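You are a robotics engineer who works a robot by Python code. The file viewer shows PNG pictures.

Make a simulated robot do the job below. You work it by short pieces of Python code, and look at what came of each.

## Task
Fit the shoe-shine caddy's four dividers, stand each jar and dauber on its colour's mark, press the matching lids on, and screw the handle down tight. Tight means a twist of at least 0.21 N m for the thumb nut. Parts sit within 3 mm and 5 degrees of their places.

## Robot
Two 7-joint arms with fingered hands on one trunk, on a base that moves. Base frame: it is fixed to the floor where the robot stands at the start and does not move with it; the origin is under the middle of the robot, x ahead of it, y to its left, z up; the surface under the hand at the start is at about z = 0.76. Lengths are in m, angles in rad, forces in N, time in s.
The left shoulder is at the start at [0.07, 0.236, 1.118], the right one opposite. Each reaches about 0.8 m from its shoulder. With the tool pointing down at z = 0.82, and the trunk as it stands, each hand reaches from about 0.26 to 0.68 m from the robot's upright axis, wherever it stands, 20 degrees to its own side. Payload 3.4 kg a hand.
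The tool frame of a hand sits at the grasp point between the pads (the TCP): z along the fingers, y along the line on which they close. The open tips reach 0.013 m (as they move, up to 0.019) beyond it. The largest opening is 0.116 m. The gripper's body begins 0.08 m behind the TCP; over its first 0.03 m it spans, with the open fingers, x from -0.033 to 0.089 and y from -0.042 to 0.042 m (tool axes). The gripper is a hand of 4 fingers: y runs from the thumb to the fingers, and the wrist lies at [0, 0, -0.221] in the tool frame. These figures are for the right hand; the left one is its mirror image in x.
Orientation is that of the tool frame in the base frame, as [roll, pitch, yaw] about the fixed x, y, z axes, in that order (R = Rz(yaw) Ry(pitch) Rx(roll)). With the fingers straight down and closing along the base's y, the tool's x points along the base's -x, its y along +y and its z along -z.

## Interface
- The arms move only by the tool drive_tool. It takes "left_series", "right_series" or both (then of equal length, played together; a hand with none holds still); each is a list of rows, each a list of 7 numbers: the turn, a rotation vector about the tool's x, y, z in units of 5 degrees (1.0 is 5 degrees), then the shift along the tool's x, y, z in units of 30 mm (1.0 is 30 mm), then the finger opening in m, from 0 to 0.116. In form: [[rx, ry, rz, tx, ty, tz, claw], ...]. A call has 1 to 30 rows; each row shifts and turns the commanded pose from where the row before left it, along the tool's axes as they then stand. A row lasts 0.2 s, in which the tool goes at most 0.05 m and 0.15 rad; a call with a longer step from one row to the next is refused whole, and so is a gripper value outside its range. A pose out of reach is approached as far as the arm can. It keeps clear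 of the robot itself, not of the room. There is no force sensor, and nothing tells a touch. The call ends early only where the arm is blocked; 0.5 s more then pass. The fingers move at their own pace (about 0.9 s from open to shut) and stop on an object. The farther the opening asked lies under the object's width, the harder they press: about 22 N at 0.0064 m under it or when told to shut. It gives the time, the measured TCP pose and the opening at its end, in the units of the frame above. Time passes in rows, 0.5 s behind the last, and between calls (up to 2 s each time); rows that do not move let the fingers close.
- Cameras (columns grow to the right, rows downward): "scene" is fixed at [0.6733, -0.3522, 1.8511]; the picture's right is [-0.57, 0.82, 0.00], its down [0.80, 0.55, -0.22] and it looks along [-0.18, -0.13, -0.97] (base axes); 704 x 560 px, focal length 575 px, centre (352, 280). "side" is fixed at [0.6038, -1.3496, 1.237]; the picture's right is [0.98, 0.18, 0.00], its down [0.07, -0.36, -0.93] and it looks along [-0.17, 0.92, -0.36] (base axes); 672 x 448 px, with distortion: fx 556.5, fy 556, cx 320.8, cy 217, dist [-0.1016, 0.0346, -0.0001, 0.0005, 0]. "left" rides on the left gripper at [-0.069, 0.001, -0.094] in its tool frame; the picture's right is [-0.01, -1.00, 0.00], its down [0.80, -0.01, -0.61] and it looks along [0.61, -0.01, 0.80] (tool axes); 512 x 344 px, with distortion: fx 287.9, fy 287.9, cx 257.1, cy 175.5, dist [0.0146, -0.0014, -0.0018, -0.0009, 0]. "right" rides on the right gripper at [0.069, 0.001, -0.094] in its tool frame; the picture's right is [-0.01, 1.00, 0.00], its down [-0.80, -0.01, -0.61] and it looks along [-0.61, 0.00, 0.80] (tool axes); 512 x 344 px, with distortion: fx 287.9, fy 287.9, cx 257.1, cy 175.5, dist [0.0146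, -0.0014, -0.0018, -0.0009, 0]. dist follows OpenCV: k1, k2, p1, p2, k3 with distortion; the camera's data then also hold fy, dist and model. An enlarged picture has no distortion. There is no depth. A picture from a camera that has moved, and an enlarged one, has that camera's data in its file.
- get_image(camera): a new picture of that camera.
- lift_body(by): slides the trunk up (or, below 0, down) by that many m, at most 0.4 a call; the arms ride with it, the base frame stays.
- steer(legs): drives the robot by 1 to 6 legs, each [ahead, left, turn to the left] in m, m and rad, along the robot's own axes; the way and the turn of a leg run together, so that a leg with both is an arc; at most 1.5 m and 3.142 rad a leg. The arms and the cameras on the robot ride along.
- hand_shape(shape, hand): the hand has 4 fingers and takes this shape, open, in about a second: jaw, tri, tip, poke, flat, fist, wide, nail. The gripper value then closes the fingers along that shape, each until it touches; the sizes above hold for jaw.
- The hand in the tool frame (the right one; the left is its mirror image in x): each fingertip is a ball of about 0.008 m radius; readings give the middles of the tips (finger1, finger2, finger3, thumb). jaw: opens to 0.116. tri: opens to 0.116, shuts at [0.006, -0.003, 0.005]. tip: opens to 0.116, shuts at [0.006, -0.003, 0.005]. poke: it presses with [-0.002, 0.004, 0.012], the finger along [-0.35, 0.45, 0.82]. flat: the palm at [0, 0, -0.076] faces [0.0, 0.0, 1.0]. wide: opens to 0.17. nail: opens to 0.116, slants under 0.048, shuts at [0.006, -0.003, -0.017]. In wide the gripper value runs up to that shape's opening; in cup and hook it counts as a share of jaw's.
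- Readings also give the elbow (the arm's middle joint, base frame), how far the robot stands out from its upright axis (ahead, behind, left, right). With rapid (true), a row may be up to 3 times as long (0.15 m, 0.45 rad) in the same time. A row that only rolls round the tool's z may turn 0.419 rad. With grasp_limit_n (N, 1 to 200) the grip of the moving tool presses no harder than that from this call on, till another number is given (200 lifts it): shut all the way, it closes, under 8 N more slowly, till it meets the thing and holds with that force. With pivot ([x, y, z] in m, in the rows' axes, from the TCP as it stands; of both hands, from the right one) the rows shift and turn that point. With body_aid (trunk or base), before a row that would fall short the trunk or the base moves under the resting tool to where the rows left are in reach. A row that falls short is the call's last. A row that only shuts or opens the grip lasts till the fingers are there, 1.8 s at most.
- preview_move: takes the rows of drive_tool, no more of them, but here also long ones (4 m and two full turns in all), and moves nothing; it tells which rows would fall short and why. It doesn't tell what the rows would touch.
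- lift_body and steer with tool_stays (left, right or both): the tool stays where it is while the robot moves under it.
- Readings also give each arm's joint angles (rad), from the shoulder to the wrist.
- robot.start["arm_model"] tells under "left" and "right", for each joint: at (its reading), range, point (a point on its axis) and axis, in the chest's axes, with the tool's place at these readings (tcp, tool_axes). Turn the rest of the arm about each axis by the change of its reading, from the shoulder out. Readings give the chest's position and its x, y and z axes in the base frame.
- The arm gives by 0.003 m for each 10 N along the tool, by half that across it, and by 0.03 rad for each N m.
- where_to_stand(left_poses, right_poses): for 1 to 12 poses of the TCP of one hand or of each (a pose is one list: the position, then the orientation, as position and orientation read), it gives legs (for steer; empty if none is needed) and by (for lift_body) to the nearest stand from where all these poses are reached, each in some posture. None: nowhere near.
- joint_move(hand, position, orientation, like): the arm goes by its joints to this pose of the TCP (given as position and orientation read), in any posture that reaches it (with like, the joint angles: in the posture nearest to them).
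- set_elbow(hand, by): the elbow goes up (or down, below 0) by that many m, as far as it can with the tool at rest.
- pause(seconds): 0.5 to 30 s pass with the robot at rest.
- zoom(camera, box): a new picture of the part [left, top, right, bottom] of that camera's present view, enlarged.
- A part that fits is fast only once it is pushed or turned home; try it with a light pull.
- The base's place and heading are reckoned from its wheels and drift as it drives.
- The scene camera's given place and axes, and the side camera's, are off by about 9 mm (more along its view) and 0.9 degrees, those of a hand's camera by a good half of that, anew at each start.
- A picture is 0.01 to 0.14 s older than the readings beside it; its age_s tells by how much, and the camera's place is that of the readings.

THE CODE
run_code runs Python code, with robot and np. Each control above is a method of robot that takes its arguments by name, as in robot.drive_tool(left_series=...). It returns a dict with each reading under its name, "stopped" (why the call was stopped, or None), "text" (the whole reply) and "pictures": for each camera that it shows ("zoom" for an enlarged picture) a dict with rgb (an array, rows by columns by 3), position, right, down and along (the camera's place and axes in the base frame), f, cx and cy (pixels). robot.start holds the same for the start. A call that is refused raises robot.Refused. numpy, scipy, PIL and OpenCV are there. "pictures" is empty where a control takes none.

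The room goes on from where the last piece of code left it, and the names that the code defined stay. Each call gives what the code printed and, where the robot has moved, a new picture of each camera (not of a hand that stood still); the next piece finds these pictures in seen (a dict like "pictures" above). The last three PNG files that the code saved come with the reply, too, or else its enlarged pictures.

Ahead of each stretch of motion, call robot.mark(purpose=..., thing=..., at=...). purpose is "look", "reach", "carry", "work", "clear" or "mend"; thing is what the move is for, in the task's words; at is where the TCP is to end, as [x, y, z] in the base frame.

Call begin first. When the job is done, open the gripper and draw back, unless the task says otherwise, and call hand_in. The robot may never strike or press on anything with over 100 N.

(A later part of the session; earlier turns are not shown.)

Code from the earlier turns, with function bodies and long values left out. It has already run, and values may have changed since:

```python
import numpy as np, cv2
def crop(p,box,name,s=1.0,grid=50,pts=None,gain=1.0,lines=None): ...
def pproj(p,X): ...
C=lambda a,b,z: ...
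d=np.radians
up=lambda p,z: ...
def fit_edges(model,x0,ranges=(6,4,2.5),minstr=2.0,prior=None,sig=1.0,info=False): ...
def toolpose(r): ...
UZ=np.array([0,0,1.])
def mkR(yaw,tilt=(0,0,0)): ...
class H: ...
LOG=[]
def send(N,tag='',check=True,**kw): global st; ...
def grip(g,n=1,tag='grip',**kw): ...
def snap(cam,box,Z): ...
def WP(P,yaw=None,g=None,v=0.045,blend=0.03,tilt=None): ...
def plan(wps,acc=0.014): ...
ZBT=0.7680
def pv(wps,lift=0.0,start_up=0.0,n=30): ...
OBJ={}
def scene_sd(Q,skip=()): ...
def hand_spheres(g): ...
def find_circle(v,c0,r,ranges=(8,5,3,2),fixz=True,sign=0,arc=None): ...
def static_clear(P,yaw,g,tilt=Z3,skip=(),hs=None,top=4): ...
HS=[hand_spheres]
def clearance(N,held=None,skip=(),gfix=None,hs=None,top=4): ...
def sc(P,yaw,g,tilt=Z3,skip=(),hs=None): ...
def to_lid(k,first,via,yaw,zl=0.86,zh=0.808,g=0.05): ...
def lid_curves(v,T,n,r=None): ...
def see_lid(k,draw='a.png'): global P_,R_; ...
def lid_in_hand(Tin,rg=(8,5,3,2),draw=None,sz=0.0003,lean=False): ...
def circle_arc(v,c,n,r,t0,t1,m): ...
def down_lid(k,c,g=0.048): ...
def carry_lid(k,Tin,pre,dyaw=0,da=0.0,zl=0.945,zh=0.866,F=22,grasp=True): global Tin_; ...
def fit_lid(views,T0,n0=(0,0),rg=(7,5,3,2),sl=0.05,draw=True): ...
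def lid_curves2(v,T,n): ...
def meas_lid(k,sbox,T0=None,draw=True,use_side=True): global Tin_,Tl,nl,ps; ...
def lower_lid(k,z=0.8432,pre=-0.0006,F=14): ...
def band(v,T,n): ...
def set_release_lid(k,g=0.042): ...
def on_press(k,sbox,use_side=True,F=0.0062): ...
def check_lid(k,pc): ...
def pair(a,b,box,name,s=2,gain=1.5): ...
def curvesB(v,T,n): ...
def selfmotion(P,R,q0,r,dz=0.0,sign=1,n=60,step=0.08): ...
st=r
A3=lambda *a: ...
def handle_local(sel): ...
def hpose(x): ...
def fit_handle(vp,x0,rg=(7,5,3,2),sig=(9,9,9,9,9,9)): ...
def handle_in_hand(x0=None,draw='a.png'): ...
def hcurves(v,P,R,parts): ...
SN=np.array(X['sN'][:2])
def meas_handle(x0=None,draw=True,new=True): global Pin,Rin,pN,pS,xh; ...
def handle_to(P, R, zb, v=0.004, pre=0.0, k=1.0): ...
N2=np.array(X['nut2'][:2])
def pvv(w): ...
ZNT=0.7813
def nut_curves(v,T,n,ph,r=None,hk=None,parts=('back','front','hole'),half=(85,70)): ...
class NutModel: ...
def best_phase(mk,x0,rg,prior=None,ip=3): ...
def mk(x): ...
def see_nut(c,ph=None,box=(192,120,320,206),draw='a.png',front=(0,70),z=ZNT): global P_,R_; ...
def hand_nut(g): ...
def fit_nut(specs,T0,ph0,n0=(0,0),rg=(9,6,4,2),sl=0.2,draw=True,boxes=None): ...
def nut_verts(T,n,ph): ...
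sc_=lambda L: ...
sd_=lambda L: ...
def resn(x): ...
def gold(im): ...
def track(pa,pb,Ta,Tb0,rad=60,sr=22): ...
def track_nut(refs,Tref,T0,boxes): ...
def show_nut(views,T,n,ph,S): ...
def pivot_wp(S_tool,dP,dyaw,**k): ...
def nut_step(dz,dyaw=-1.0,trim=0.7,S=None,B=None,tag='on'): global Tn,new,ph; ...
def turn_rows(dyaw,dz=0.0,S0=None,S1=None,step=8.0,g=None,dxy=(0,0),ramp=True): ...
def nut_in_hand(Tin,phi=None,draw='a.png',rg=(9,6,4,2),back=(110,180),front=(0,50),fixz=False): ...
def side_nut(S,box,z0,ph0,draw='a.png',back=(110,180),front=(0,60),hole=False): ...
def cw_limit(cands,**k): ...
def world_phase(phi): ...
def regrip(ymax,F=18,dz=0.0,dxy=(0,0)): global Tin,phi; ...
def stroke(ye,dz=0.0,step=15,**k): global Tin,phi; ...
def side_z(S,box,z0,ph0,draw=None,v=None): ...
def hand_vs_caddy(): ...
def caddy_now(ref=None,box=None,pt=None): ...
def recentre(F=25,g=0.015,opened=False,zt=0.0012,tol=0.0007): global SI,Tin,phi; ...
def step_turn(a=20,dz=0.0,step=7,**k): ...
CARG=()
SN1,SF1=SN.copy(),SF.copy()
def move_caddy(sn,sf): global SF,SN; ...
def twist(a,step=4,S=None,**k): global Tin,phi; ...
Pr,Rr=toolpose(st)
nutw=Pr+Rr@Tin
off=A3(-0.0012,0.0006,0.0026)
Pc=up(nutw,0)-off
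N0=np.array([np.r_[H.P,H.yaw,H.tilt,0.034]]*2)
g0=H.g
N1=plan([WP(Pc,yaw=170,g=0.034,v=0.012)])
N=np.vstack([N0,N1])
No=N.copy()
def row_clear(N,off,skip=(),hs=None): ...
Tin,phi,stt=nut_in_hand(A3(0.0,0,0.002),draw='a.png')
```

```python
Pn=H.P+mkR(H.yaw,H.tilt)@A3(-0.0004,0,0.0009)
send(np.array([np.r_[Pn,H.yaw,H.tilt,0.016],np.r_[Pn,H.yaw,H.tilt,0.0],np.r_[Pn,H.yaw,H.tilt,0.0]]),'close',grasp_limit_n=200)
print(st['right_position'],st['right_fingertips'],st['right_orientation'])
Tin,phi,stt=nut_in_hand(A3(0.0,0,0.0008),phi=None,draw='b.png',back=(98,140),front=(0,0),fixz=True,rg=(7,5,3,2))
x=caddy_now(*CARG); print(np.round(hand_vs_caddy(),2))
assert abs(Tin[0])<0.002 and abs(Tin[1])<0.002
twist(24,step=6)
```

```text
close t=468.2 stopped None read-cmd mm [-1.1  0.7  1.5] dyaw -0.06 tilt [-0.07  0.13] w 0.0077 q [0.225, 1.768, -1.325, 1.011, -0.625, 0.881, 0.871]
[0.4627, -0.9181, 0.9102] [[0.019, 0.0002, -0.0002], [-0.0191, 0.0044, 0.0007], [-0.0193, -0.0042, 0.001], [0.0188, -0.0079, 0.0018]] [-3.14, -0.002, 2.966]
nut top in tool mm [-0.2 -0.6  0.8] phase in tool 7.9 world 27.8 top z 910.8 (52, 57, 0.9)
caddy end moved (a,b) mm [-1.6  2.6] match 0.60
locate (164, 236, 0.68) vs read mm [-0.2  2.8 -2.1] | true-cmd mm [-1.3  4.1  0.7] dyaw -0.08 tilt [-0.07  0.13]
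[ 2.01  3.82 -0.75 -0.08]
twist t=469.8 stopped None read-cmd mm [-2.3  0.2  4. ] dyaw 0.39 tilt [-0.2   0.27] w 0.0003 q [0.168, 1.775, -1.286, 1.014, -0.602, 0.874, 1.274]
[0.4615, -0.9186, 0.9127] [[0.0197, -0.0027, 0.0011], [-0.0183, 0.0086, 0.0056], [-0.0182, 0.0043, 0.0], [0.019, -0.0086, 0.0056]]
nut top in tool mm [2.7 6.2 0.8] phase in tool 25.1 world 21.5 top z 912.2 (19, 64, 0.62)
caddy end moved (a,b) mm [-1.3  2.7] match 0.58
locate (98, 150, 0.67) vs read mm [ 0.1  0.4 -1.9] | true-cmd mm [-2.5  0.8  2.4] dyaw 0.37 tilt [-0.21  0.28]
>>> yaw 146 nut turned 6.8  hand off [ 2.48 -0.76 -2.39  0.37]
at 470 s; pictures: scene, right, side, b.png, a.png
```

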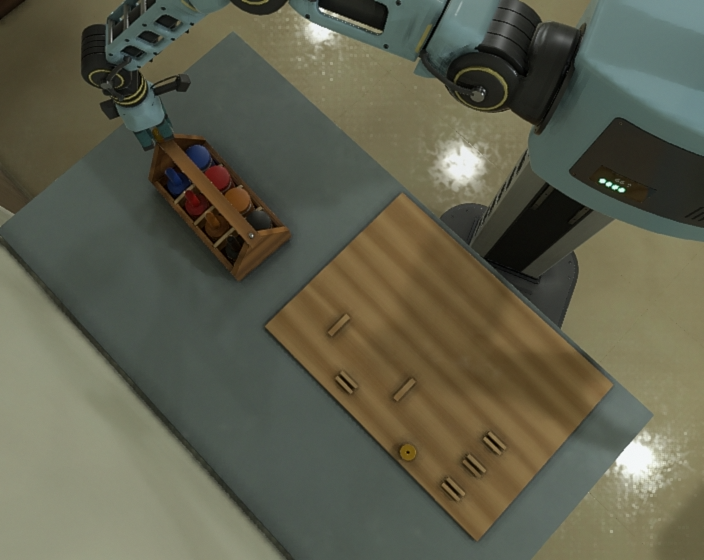

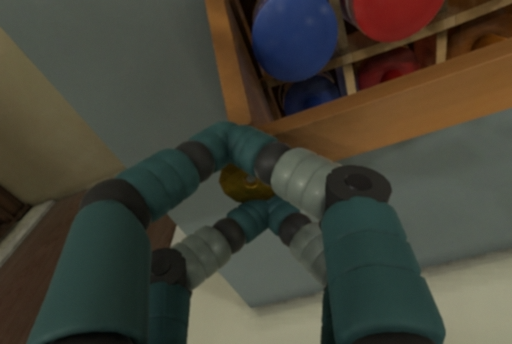

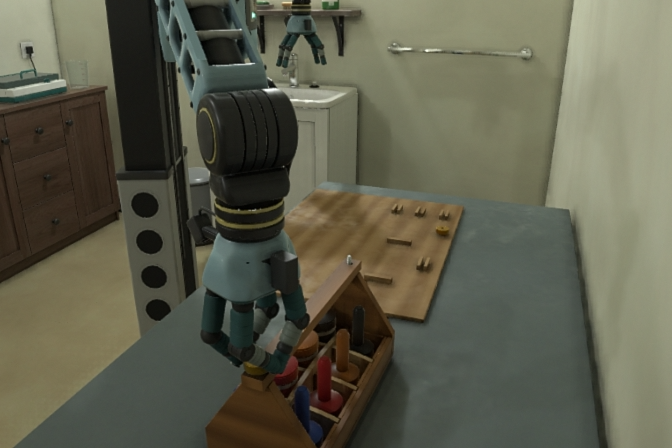

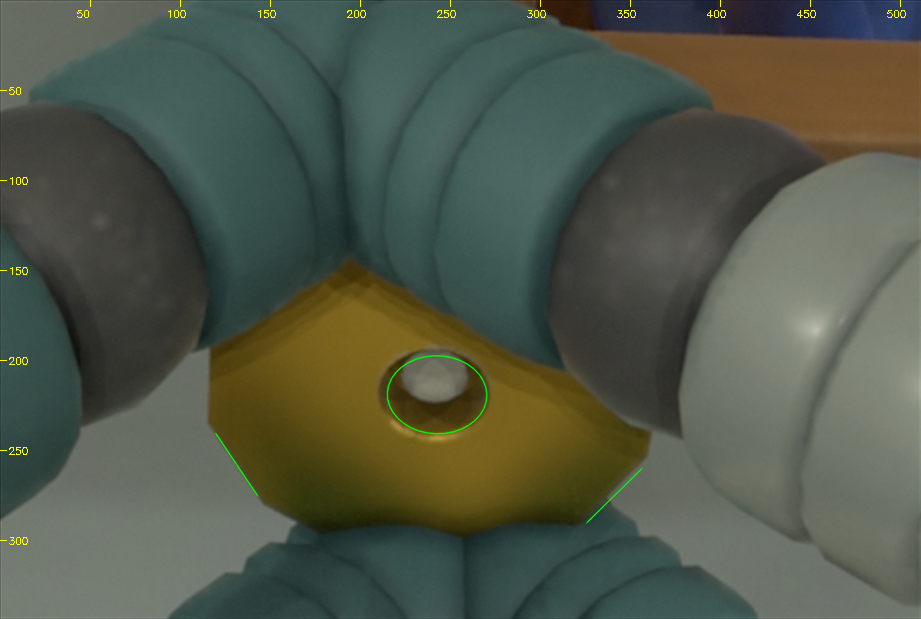

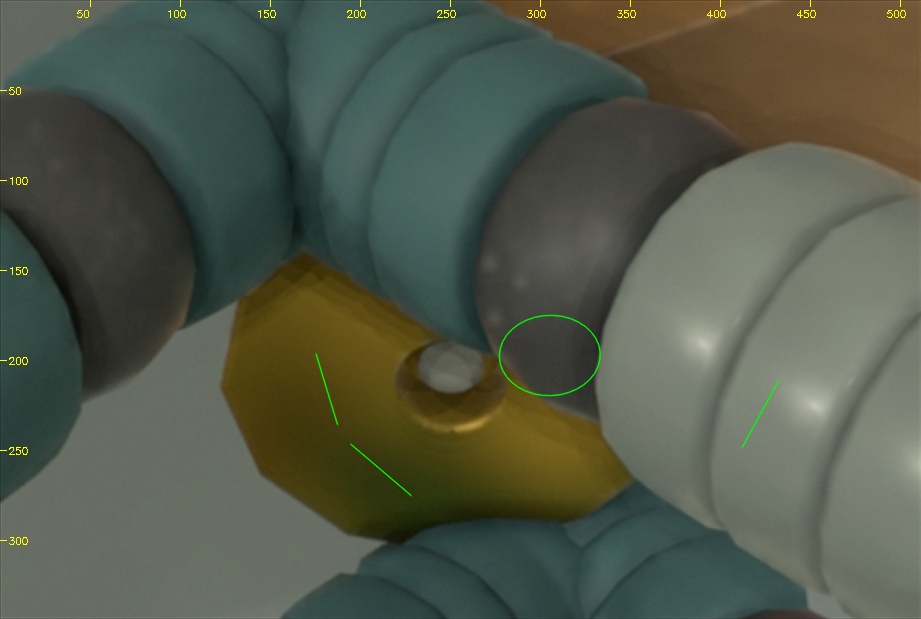

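```python
o0=st['right_orientation']; q0=st['right_joint angles']
robot.mark(purpose='clear',thing='far thumb nut',at=[0.4625,-0.918,0.9135])
Pn=H.P+A3(0,0,0.0035)
send(np.array([np.r_[Pn,H.yaw,H.tilt,0.018],np.r_[Pn,H.yaw,H.tilt,0.034]]),'open')
print(o0,st['right_orientation'],q0,st['right_joint angles'],st['right_position'])
Tin,phi,stt=nut_in_hand(A3(0.0,0,0.003),draw='a.png')
x=caddy_now(*CARG); print(np.round(hand_vs_caddy(),2))
```

```text
open t=471.1 stopped None read-cmd mm [-1.9  1.7  3. ] dyaw 0.33 tilt [-0.12  0.29] w 0.0346 q [0.168, 1.784, -1.286, 1.023, -0.6, 0.874, 1.279]
[-3.136, -0.002, 2.555] [-3.137, -0.003, 2.554] [0.168, 1.775, -1.286, 1.014, -0.602, 0.874, 1.274] [0.168, 1.784, -1.286, 1.023, -0.6, 0.874, 1.279] [0.4619, -0.9171, 0.9152]
nut top in tool mm [-0.8 -0.1  4.8] phase in tool 0.8 world 27.1 top z 910.8 (74, 92, 0.14)
caddy end moved (a,b) mm [-1.3  2.7] match 0.58
locate (121, 150, 0.58) vs read mm [-0.7  2.6 -0.2] | true-cmd mm [-3.2  4.5  3.2] dyaw 0.33 tilt [-0.18  0.28]
[ 5.14  1.95 -3.22  0.33]
at 471 s; pictures: scene, right, side, a.png
```

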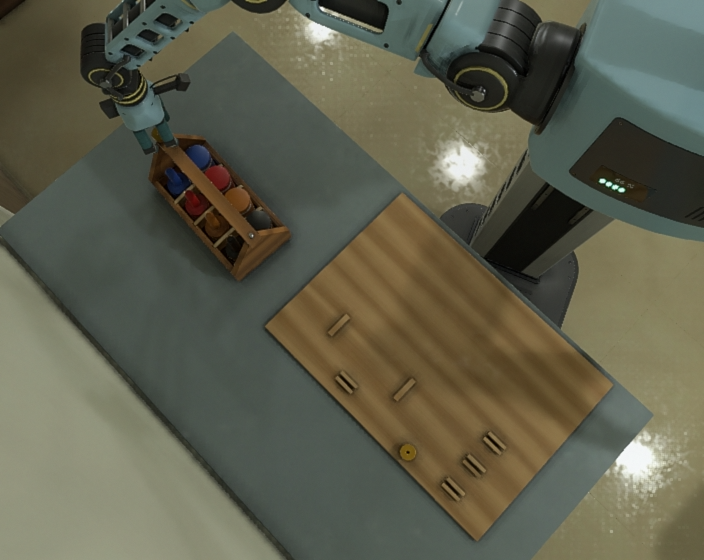

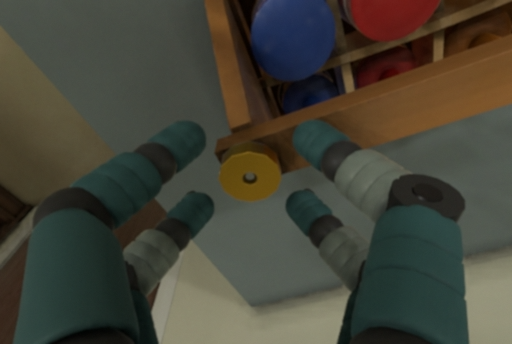

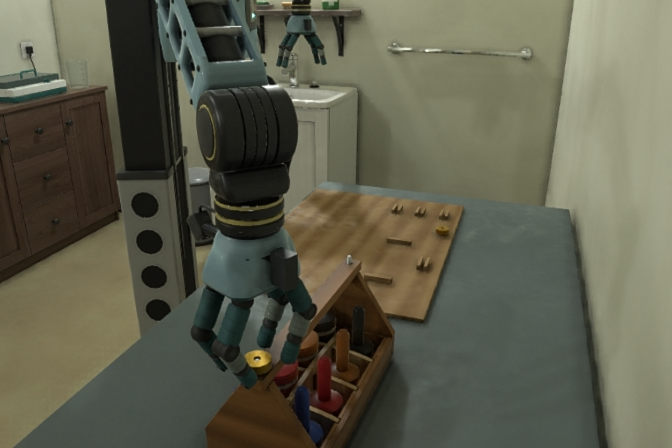

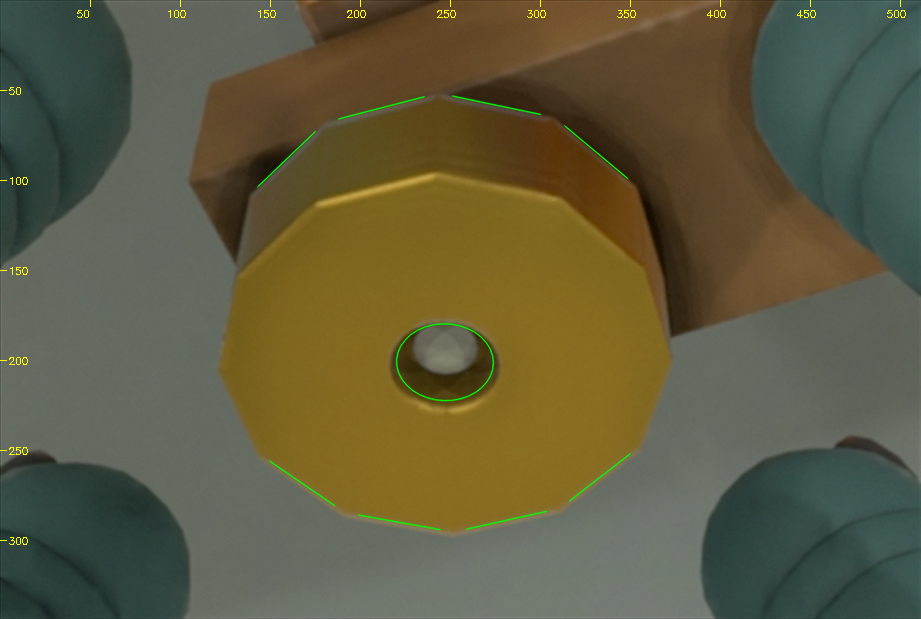

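```python
Pr,Rr=toolpose(st); nutw=Pr+Rr@Tin; print('nut world',np.round(nutw,4))
y1=162.0; off=A3(-0.0014,0.0006,0.0024)
Pn=up(nutw,0)-mkR(y1,H.tilt)@A3(0.0188,0,0)-off; Pn[2]=0.9098
robot.mark(purpose='work',thing='far thumb nut',at=[float(v) for v in Pn+off])
N=plan([WP(Pn,yaw=y1,g=0.034,v=0.012)]); assert row_clear(N,off,skip=('nF',))>0.0005
send(N,'to pinch'); print(st['right_position'])
BXN=(188,94,316,180)
Tin,phi,stt=nut_in_hand(A3(0.019,0,0.002),draw='a.png')
```

```text
nut world [ 0.4625 -0.9177  0.9104]
min clearance 1.1 mm ('handle', array([  0.4817,  -0.9241,   0.9098, 162.    ]))
to pinch t=473.1 stopped None read-cmd mm [-1.3  2.   1.9] dyaw -0.14 tilt [0.11 0.45] w 0.0342 q [0.192, 1.702, -1.203, 0.901, -0.71, 0.956, 1.042]
[0.4804, -0.9221, 0.9117]
nut top in tool mm [19.  -1.4  2.4] phase in tool 15.2 world 27.2 top z 909.8 (67, 92, 0.21)
at 473 s; pictures: scene, right, side, a.png
```

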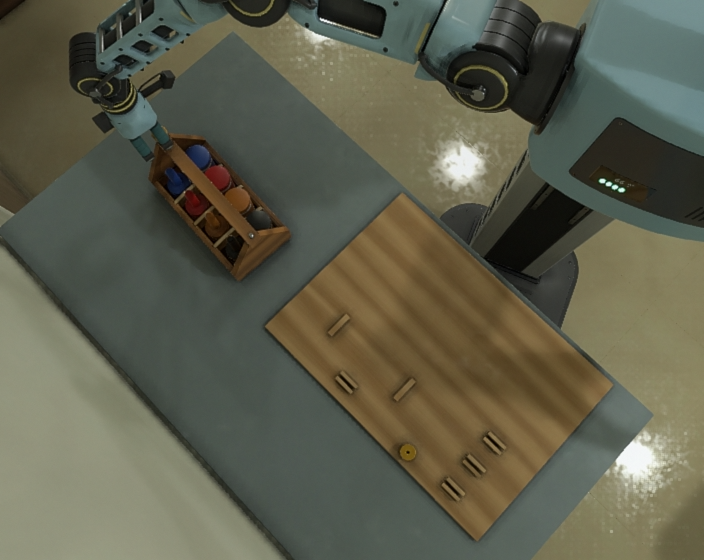

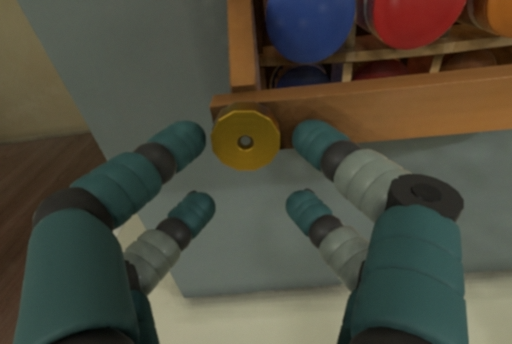

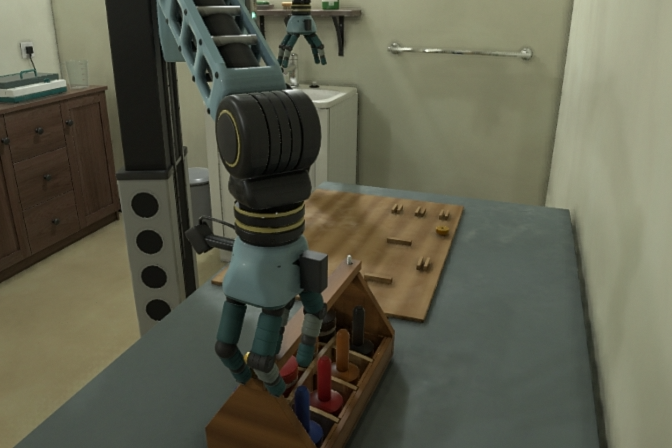

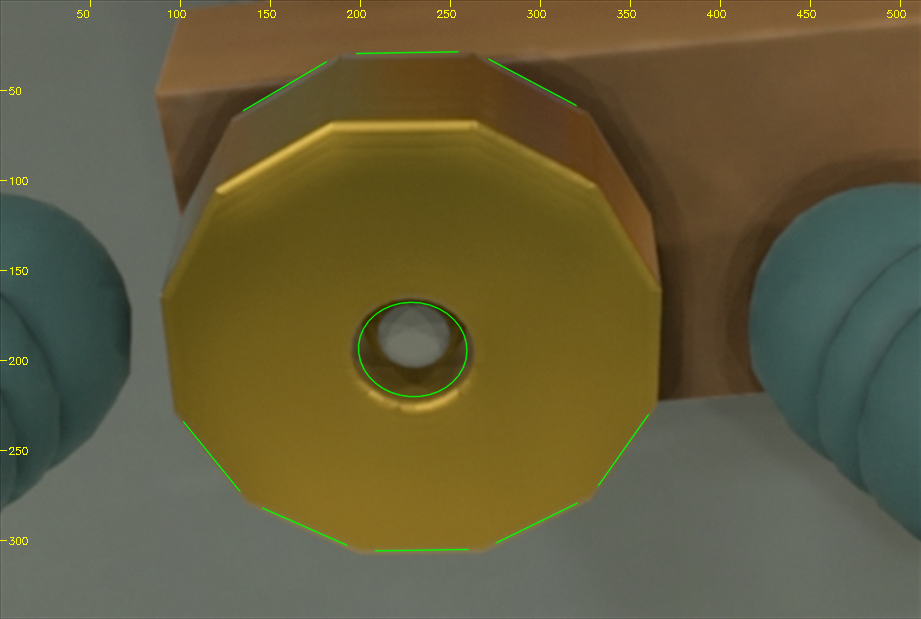

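```python
Pn=H.P+mkR(H.yaw,H.tilt)@A3(0,-0.0011,0.0002)
send(np.array([np.r_[Pn,H.yaw,H.tilt,0.028],np.r_[Pn,H.yaw,H.tilt,0.012]]),'pinch',grasp_limit_n=200); HS[0]=hand_nut
Tin,phi,stt=nut_in_hand(A3(0.019,0,0.002),draw=None); p0=world_phase(phi); print(np.round(hand_vs_caddy(),2))
assert abs(Tin[0]-0.019)<0.0012
def flick(a=25,n=1):
    global Tin,phi
    p0=world_phase(phi)
    send(turn_rows(-a*n,step=a+0.01,ramp=False),'quick twist',rapid=True); print(st['right_position'],st['right_fingertips'])
    Tin,phi,stt=nut_in_hand(A3(0.019,0,Tin[2]))
    turned=(p0-world_phase(phi)+3)%30-3; x=caddy_now(*CARG); w=hand_vs_caddy()
    print('>>> yaw %.0f nut turned %.1f  hand off'%(H.yaw,turned),np.round(w,2))
flick(25)
```

```text
pinch t=474.3 stopped None read-cmd mm [-1.9  1.7  2. ] dyaw -0.08 tilt [-0.22  0.37] w 0.0189 q [0.192, 1.698, -1.204, 0.894, -0.709, 0.958, 1.037]
nut top in tool mm [18.9  0.3  1.5] phase in tool 15.3 world 27.2 top z 910.6 (75, 92, 0.23)
locate (109, 145, 0.62) vs read mm [ 0.1  2.5 -1.2] | true-cmd mm [-1.8  3.   1.2] dyaw -0.10 tilt [-0.15  0.36]
[ 2.65  2.29 -1.18 -0.1 ]
quick twist t=475.0 stopped None read-cmd mm [-2.   2.   2.4] dyaw 0.74 tilt [-0.08  0.22] w 0.019 q [0.155, 1.686, -1.192, 0.852, -0.667, 0.965, 1.419]
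[0.4752, -0.9302, 0.912] [[0.019, 0.0197, 0.004], [-0.0188, 0.0062, -0.0004], [-0.019, -0.0037, -0.0002], [0.0147, -0.0178, 0.0033]]
nut top in tool mm [18.5  0.3  1.6] phase in tool 7.3 world 25.0 top z 910.7 (65, 92, 0.19)
caddy end moved (a,b) mm [-1.3  2.7] match 0.58
locate (74, 98, 0.72) vs read mm [-0.8  2.   0.6] | true-cmd mm [-2.7  3.8  3.3] dyaw 0.74 tilt [-0.11  0.21]
>>> yaw 137 nut turned 3.0  hand off [ 4.53  1.02 -3.26  0.74]
at 475 s; pictures: scene, right, side, a.png
```

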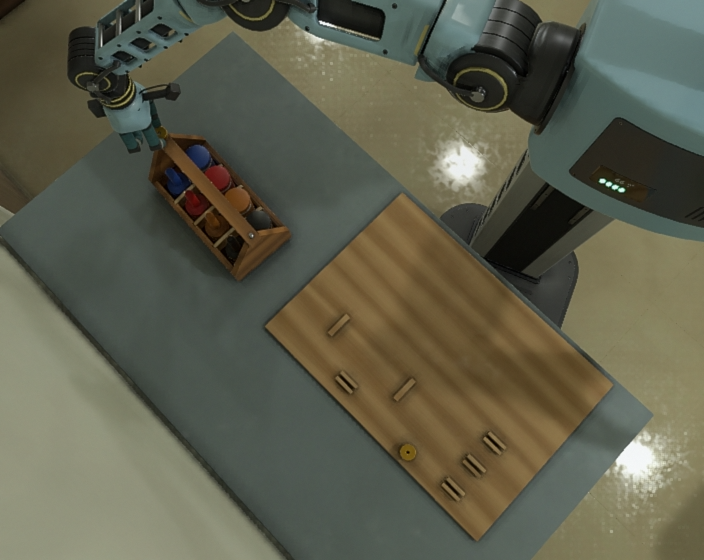

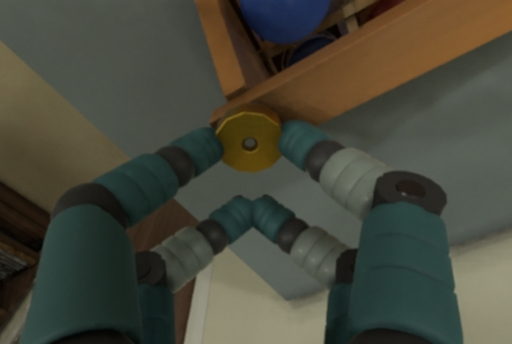

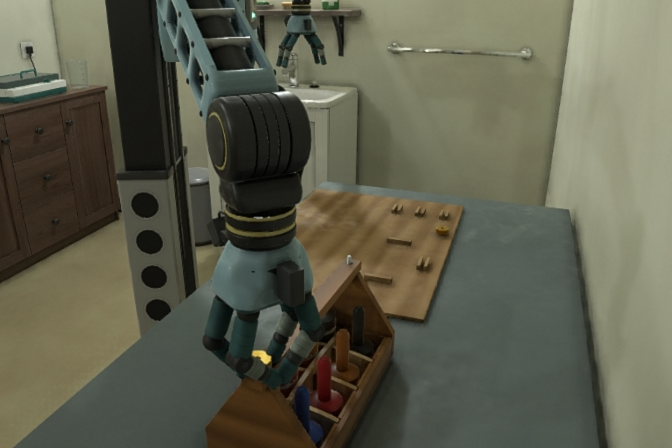

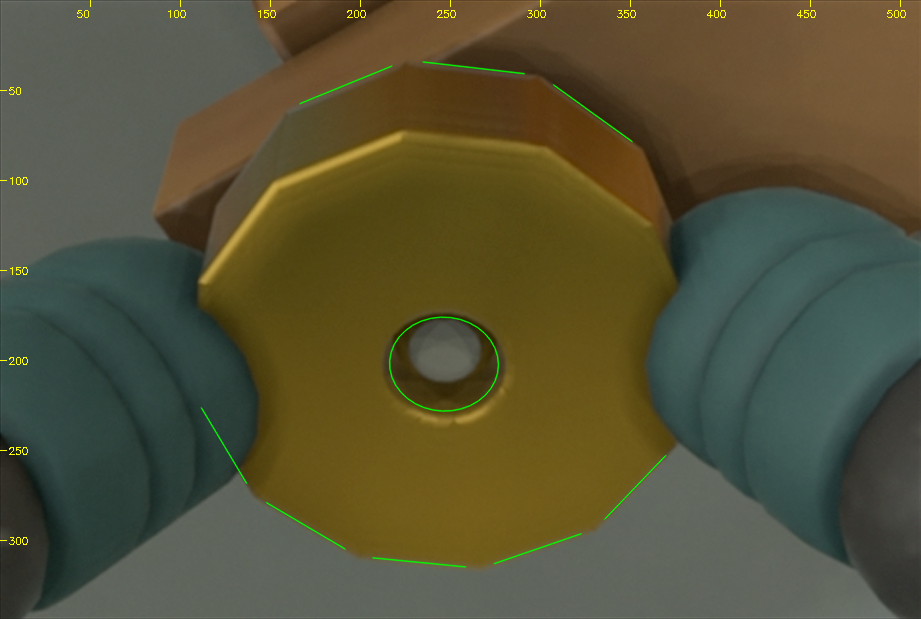

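```python
N=turn_rows(-25,step=25.01,ramp=False); assert row_clear(N,A3(-0.002,0.002,0.0024),skip=('nF',),hs=hand_nut)>0.0003
flick(25)
```

```text
min clearance 1.8 mm ('handle', array([  0.4704,  -0.9369,   0.9096, 112.    ]))
quick twist t=475.8 stopped None read-cmd mm [-2.7 -2.6  2.1] dyaw 0.36 tilt [-0.16  0.09] w 0.0185 q [0.115, 1.682, -1.19, 0.826, -0.616, 0.965, 1.82]
[0.4677, -0.9395, 0.9117] [[0.0194, 0.0156, 0.0034], [-0.0188, 0.0062, -0.0004], [-0.019, -0.0037, -0.0002], [0.0188, -0.0169, 0.004]]
nut top in tool mm [24.8 -1.2  3.2] phase in tool 29.7 world 22.0 top z 908.6 (56, 92, 0.39)
caddy end moved (a,b) mm [1.7 2.9] match 0.42
locate (29, 60, 0.55) vs read mm [-0.2  0.1  0.4] | true-cmd mm [-3.1 -1.9  2.7] dyaw 0.29 tilt [-0.2   0.14]
>>> yaw 112 nut turned 2.6  hand off [-0.58 -3.6  -2.69  0.29]
at 476 s; pictures: scene, right, side, a.png
```

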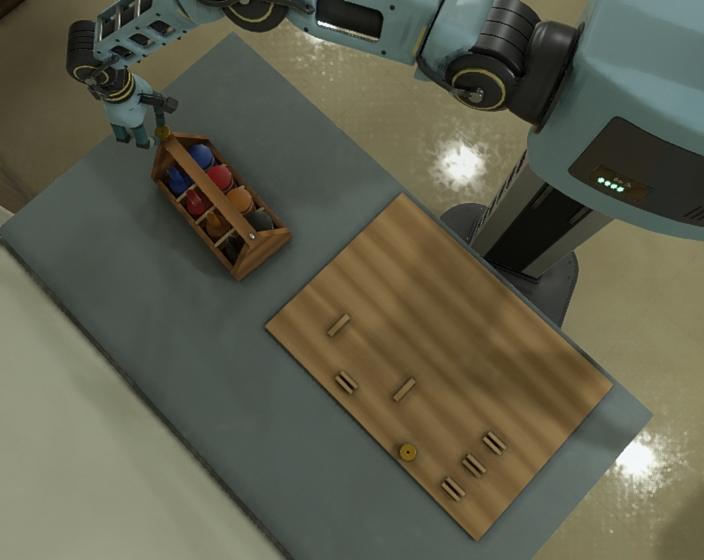

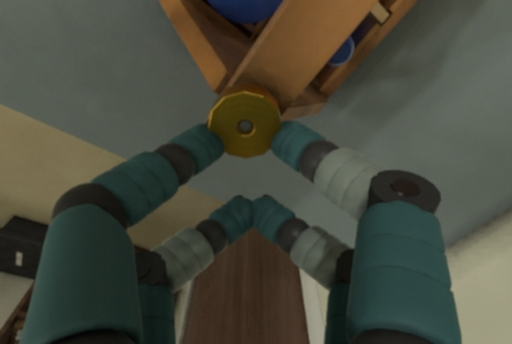

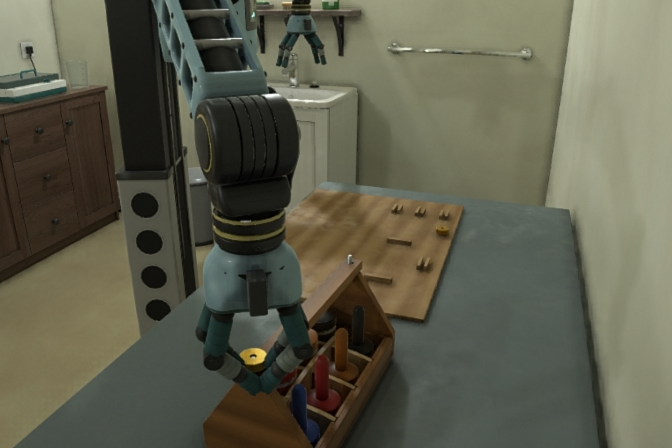

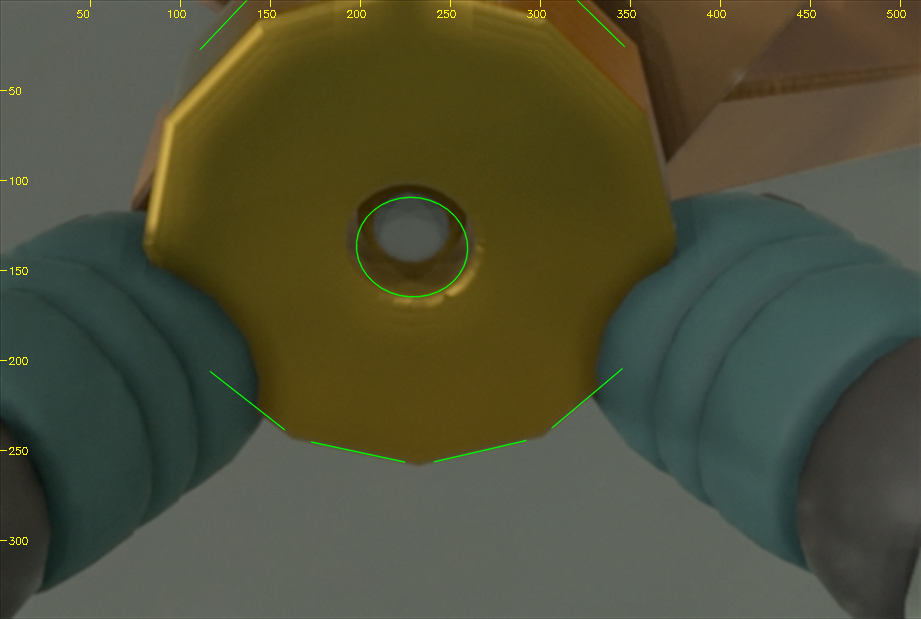

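```python
pc=snap('scene',[388,436,428,468],6); print(pc['rgb'].shape)
T0=up(N2,ZNT); c0,s_=find_circle(pc,T0,0.003,ranges=(10,6,4)); print(c0,s_)
def mk(x):
    return lambda x:[(pc,np.linspace(a,b,12)[2:-2]) for a,b in zip(nut_verts(np.r_[x[:2],ZNT-0.0003],UZ,x[2])[0],np.roll(nut_verts(np.r_[x[:2],ZNT-0.0003],UZ,x[2])[0],-1,0))]
best=None
for ph0 in (0,10,20):
    x,stt=fit_edges(mk(None),np.r_[N2[:2],d(ph0)],(6,4,3,2)); print(np.round(x[:2],4),round(np.degrees(x[2])%30,1),stt)
    if best is None or stt[2]<best[1][2]: best=(x,stt)
x=best[0]; uv=pproj(pc,T0[None])[0]
crop(pc,[int(uv[0]-90),int(uv[1]-90),int(uv[0]+90),int(uv[1]+90)],'a.png',s=4,gain=1.3,lines=[pproj(pc,q) for _,q in mk(None)(x)])
for tag,P,y,r in LOG[-90:-40]:
    Pr,Rr=toolpose(r); print('%-10s t=%.1f yaw %.0f'%(tag,r['time'],y),np.round(P,4),np.round((Pr-P)*1000,1),r['right_gripper_width'])
```

```text
(560, 704, 3)
[ 0.6635 -0.238   0.7813] (80, 80, 0.32)
[ 0.6635 -0.2378] 27.4 (96, 96, 0.69)
[ 0.6635 -0.2378] 11.8 (95, 96, 1.0)
[ 0.6635 -0.2377] 21.9 (96, 96, 0.6)
pre lK     t=307.1 yaw 260 [ 0.3248 -0.4609  0.806 ] [2.5 2.1 0.4] 0.0486
down       t=308.3 yaw 260 [ 0.3258 -0.461   0.7828] [0.4 1.5 0.1] 0.0476
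close      t=309.1 yaw 260 [ 0.3258 -0.461   0.7828] [0.9 1.5 0.6] 0.03
lift       t=310.6 yaw 260 [ 0.3258 -0.461   0.7978] [ 0.7  0.9 -0.2] 0.0301
carry      t=314.0 yaw 257 [ 0.4796 -0.7007  0.866 ] [-3.5 -1.8 -2. ] 0.0282
lower      t=315.2 yaw 257 [ 0.4799 -0.6996  0.8417] [ 1.8  0.6 -0.1] 0.0285
on         t=318.1 yaw 257 [ 0.4792 -0.6994  0.827 ] [1.7 1.  0.5] 0.0287
press      t=319.3 yaw 257 [ 0.4792 -0.6994  0.8211] [1.  0.5 4.2] 0.0288
pull       t=320.5 yaw 257 [ 0.4792 -0.6994  0.831 ] [ 1.7  0.7 -1.1] 0.0288
set        t=321.5 yaw 257 [ 0.4793 -0.6993  0.8259] [ 1.6  1.2 -0. ] 0.0289
open       t=322.7 yaw 257 [ 0.4793 -0.6993  0.8259] [ 2.5 -0.2 -1.2] 0.0419
pre handle t=328.4 yaw 263 [ 0.4877 -0.2492  0.808 ] [ 1.2  0.6 -3.1] 0.0415
down       t=329.5 yaw 263 [ 0.4877 -0.2498  0.7826] [ 0.6 -0.8  0.3] 0.0356
close      t=330.8 yaw 263 [ 0.4877 -0.2498  0.7826] [ 0.7 -0.9  0.1] 0.022
lift       t=331.6 yaw 263 [ 0.4877 -0.2498  0.7976] [ 0.3 -1.4 -0.7] 0.022
carry      t=336.0 yaw 260 [ 0.4934 -0.793   0.932 ] [-0.8  0.5  0.4] 0.022
near       t=337.5 yaw 260 [ 0.4939 -0.7937  0.9247] [0.5 0.9 1.6] 0.022
seat       t=339.2 yaw 260 [ 0.494  -0.7933  0.8969] [ 0.1 -0.2  2.5] 0.0216
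open       t=340.2 yaw 260 [ 0.494  -0.7933  0.8969] [-0.9  0.8  3. ] 0.0359
pre nut1   t=345.4 yaw 350 [ 0.395  -0.4176  0.806 ] [ 2.3  1.  -1.8] 0.0262
down       t=346.3 yaw 350 [ 0.3971 -0.4182  0.7826] [-2.   0.1  2.4] 0.0215
close      t=347.7 yaw 350 [ 0.3971 -0.4182  0.7826] [-2.2 -0.1  2.4] 0.0
lift       t=348.7 yaw 350 [ 0.3971 -0.4182  0.7946] [-2.1 -1.8  1.3] 0.0
set down   t=349.7 yaw 350 [ 0.3971 -0.4182  0.7831] [-1.7 -1.1  1.9] 0.0
open       t=350.8 yaw 350 [ 0.3971 -0.4182  0.7831] [-1.5 -0.6  1.8] 0.0407
slide      t=352.3 yaw 344 [ 0.3791 -0.4123  0.7824] [-0.2  0.2 -1.3] 0.0389
pinch      t=353.7 yaw 344 [ 0.3791 -0.4123  0.7824] [-0.1  0.4 -1.3] 0.023
lift       t=354.8 yaw 344 [ 0.3791 -0.4123  0.7944] [ 0.  -0.3 -0.9] 0.0228
carry      t=360.3 yaw 392 [ 0.4536 -0.9283  0.932 ] [-1.   1.7  0.6] 0.02
near       t=361.1 yaw 392 [ 0.4548 -0.9305  0.9248] [-1.3  0.1  0.8] 0.0207
on         t=362.8 yaw 390 [ 0.4538 -0.9286  0.9216] [-2.3  0.9 -0.3] 0.0207
on         t=363.7 yaw 389 [ 0.4541 -0.9279  0.9181] [-2.7  1.1  0.1] 0.0207
turn       t=367.0 yaw 287 [ 0.4669 -0.8949  0.9163] [-0.7 -0.5 -1.5] 0.0206
open       t=368.3 yaw 287 [ 0.4669 -0.8949  0.9163] [-0.3 -0.2 -1.2] 0.0386
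wind back  t=370.4 yaw 383 [ 0.4564 -0.924   0.9133] [-0.7  1.1  0.8] 0.0386
pinch      t=372.0 yaw 383 [ 0.4564 -0.924   0.9133] [-0.1  0.9  1.6] 0.0204
turn       t=375.2 yaw 287 [ 0.4683 -0.8985  0.9128] [-2.4 -1.8  0.6] 0.0202
turn       t=379.4 yaw 53 [ 0.4624 -0.9318  0.9123] [-2.9 -0.7  1.5] 0.0203
open       t=380.5 yaw 53 [ 0.4624 -0.9318  0.9123] [-1.  -0.2  2. ] 0.0362
wind back  t=384.8 yaw 379 [ 0.4559 -0.9228  0.9123] [-2.1 -0.2  1.9] 0.0365
pinch      t=386.2 yaw 379 [ 0.4559 -0.9228  0.9123] [-2.5 -1.5  0.7] 0.0197
turn       t=391.4 yaw 52 [ 0.4622 -0.9316  0.9117] [-2.1 -0.6  1. ] 0.02
open       t=392.7 yaw 52 [ 0.4622 -0.9316  0.9117] [0.6 0.5 1.6] 0.0358
wind back  t=396.8 yaw 365 [ 0.4549 -0.9182  0.9117] [-1.9 -0.1  1.4] 0.0364
pinch      t=398.2 yaw 365 [ 0.4549 -0.9182  0.9117] [-1.4 -1.   0.4] 0.0205
turn       t=403.2 yaw 52 [ 0.4622 -0.9316  0.9114] [-0.8 -0.6  0.3] 0.0195
open       t=404.5 yaw 52 [ 0.4622 -0.9316  0.9114] [-2.   0.6  1.3] 0.0362
wind back  t=408.8 yaw 384 [ 0.4565 -0.9244  0.9114] [-1.5  0.7  1.7] 0.036
pinch      t=410.0 yaw 384 [ 0.4565 -0.9244  0.9114] [-1.4  0.3  0.8] 0.0193
turn       t=412.8 yaw 287 [ 0.4683 -0.8985  0.9114] [-1.6 -1.   1.1] 0.0174
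at 476 s; pictures: a.png
```

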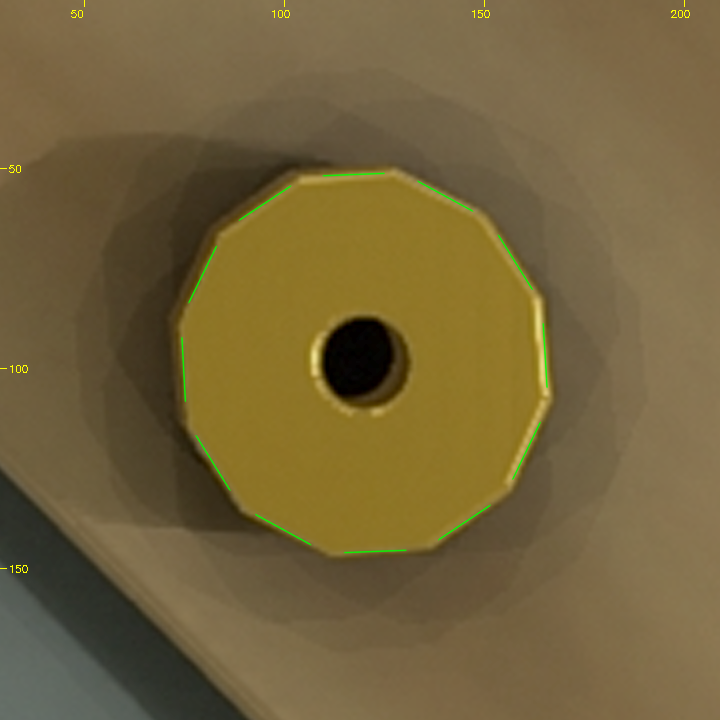

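```python
ph2=d(22.0); yp=337.0
Pg=up(N2,0.7820)-mkR(yp)@A3(0.019,0,0); Ph=Pg+UZ*0.024
robot.mark(purpose='clear',thing='far thumb nut',at=[float(H.P[0]),float(H.P[1]),0.945])
W=[WP(A3(H.P[0],H.P[1],0.945),yaw=H.yaw,g=0.038,v=0.02,blend=0.015),WP(C(0.19,0,0.945),yaw=235,v=0.045,blend=0.06),WP(Ph+UZ*0.04,yaw=yp,g=0.038,blend=0.03),WP(Ph,yaw=yp,g=0.038,v=0.02)]
g0=H.g; H.g=0.038; N=plan(W); print(len(N),pv(W)); H.g=g0
OBJ['n2']=up(N2,ZBT)
print(row_clear(N[1:],A3(0,0,0.002),skip=('nF',)), np.round(np.abs(np.diff(N[:,3])).max(),1), np.round(np.linalg.norm(np.diff(N[:,:3],axis=0),axis=1).max(),3))
print(np.round(N[:8],4))
```

```text
35 ok
min clearance 17.3 mm ('n2', array([  0.646 ,  -0.2303,   0.806 , 337.    ]))
0.017296047122030728 8.0 0.032
[[  0.4704  -0.9369   0.9222 112.       0.       0.       0.       0.038 ]
 [  0.4707  -0.9354   0.9406 112.5552   0.       0.       0.       0.038 ]
 [  0.4723  -0.9264   0.945  115.8746   0.       0.       0.       0.038 ]
 [  0.4748  -0.9126   0.945  121.0178   0.       0.       0.       0.038 ]
 [  0.4784  -0.8925   0.945  128.4786   0.       0.       0.       0.038 ]
 [  0.4822  -0.871    0.945  136.4619   0.       0.       0.       0.038 ]
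 [  0.4861  -0.8495   0.945  144.4451   0.       0.       0.       0.038 ]
 [  0.4899  -0.828    0.945  152.4284   0.       0.       0.       0.038 ]]
at 476 s; pictures: scene, side
```

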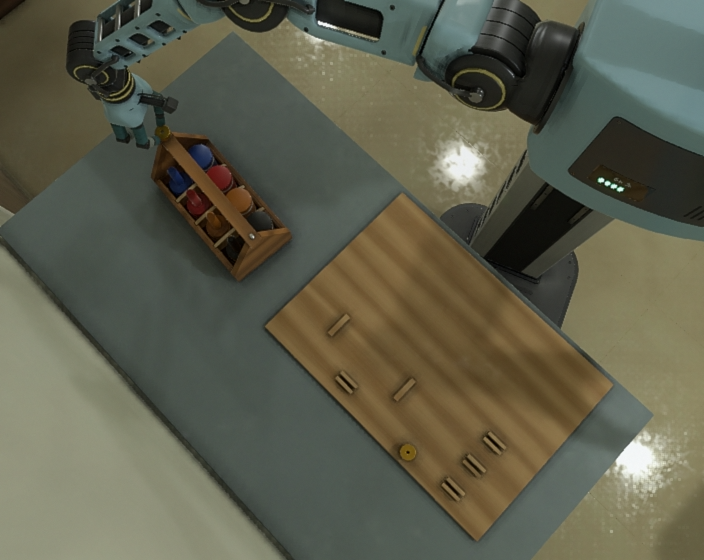

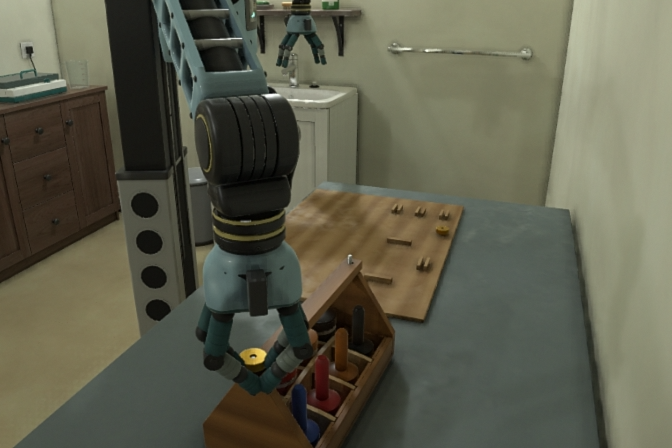

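```python
def resample(N,n,start):
    A=np.vstack([start,N]); t=np.linspace(0,len(N),n+1)[1:]
    return np.array([np.interp(t,np.arange(len(A)),A[:,j]) for j in range(A.shape[1])]).T
s0=np.r_[H.P,H.yaw,H.tilt,0.038]
send(s0[None],'open',check=False); HS[0]=hand_spheres
robot.mark(purpose='reach',thing='second thumb nut',at=[float(v) for v in Pg])
Nr=resample(N,30,s0); assert row_clear(Nr[1:],A3(0,0,0.002),skip=('nF',))>0.01
send(Nr,'pre nut2',rapid=True)
BXN=(188,94,316,180)
cn,phn,stt=see_nut(N2,box=(192,112,320,198),draw='a.png')
```

```text
open t=477.1 stopped None read-cmd mm [-2.4  1.   0.3] dyaw 0.07 tilt [-0.12  0.3 ] w 0.0395 q [0.115, 1.684, -1.189, 0.833, -0.62, 0.963, 1.831]
min clearance 17.3 mm ('n2', array([  0.646 ,  -0.2303,   0.806 , 337.    ]))
pre nut2 t=484.4 stopped None read-cmd mm [-2.8 -0.   1.8] dyaw -0.03 tilt [-0.38  0.22] w 0.0391 q [0.74, 0.298, -1.077, 1.199, -2.365, 1.438, -0.204]
nut vs expected mm [-1.4  0.5 -4.5] in tool [19.8 -0.4 31.3] phase 24.9 (50, 106, 0.34)
at 484 s; pictures: scene, right, side, a.png
```

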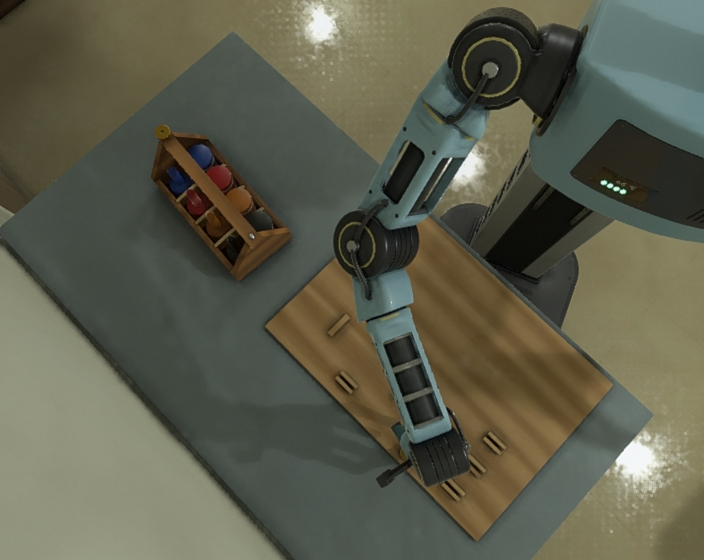

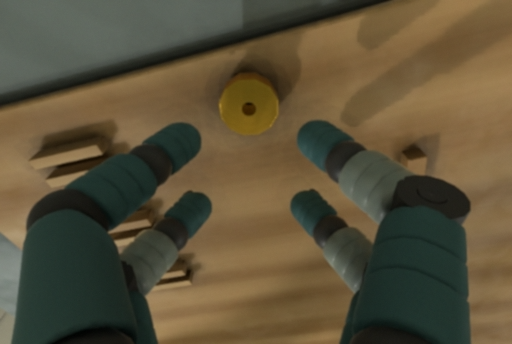

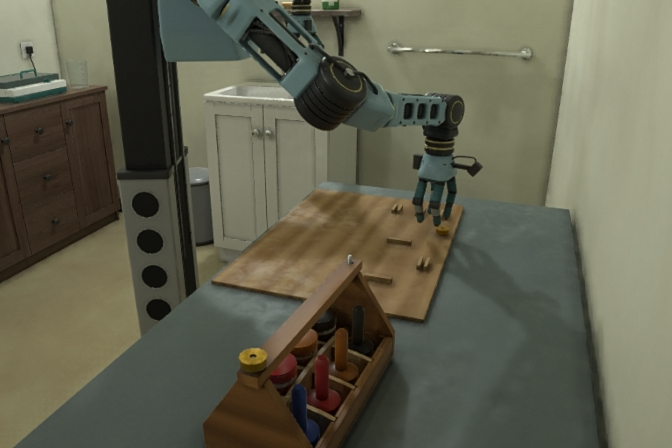

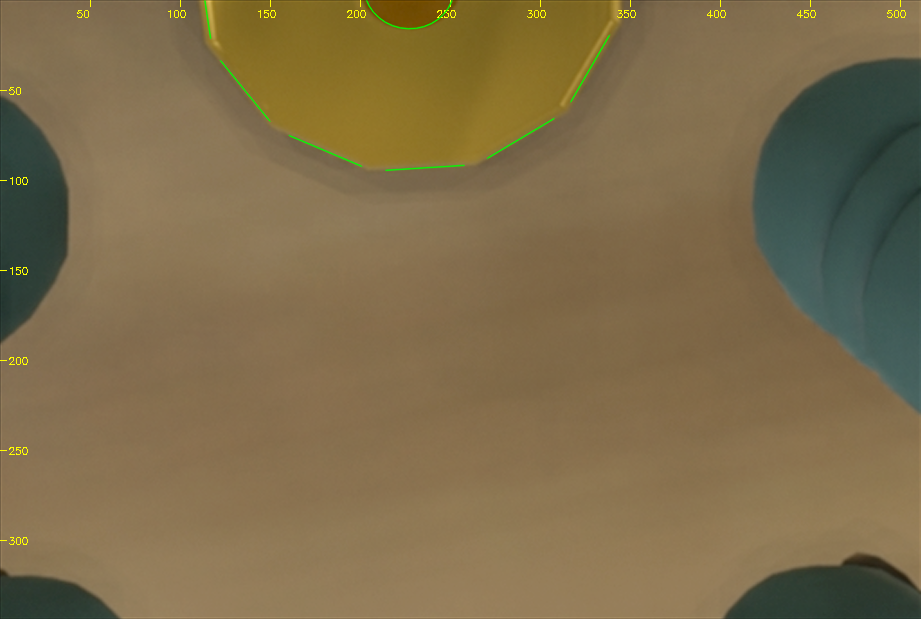

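```python
cn,phn,stt=see_nut(N2,box=(186,62,314,148),draw='a.png')
ps=snap('scene',[220,205,290,261],6); pd=snap('side',[310,232,385,282],6)
crop(ps,[0,0,ps['rgb'].shape[1],ps['rgb'].shape[0]],'b.png',s=2,gain=1.3,pts=pproj(ps,np.array([up(SN,0.9085)])))
crop(pd,[0,0,pd['rgb'].shape[1],pd['rgb'].shape[0]],'c.png',s=1.4,gain=1.3,pts=pproj(pd,np.array([up(SN,0.9085)])))
print(ps['rgb'].shape,pd['rgb'].shape, SN1,SF1)
```

```text
nut vs expected mm [ 0.5 -0.5 -0.8] in tool [21.9 -0.3 27.7] phase 23.8 (90, 113, 0.32)
(560, 704, 3) (449, 672, 3) [ 0.5158 -0.6668] [ 0.471 -0.917]
at 484 s; pictures: a.png, b.png, c.png
```

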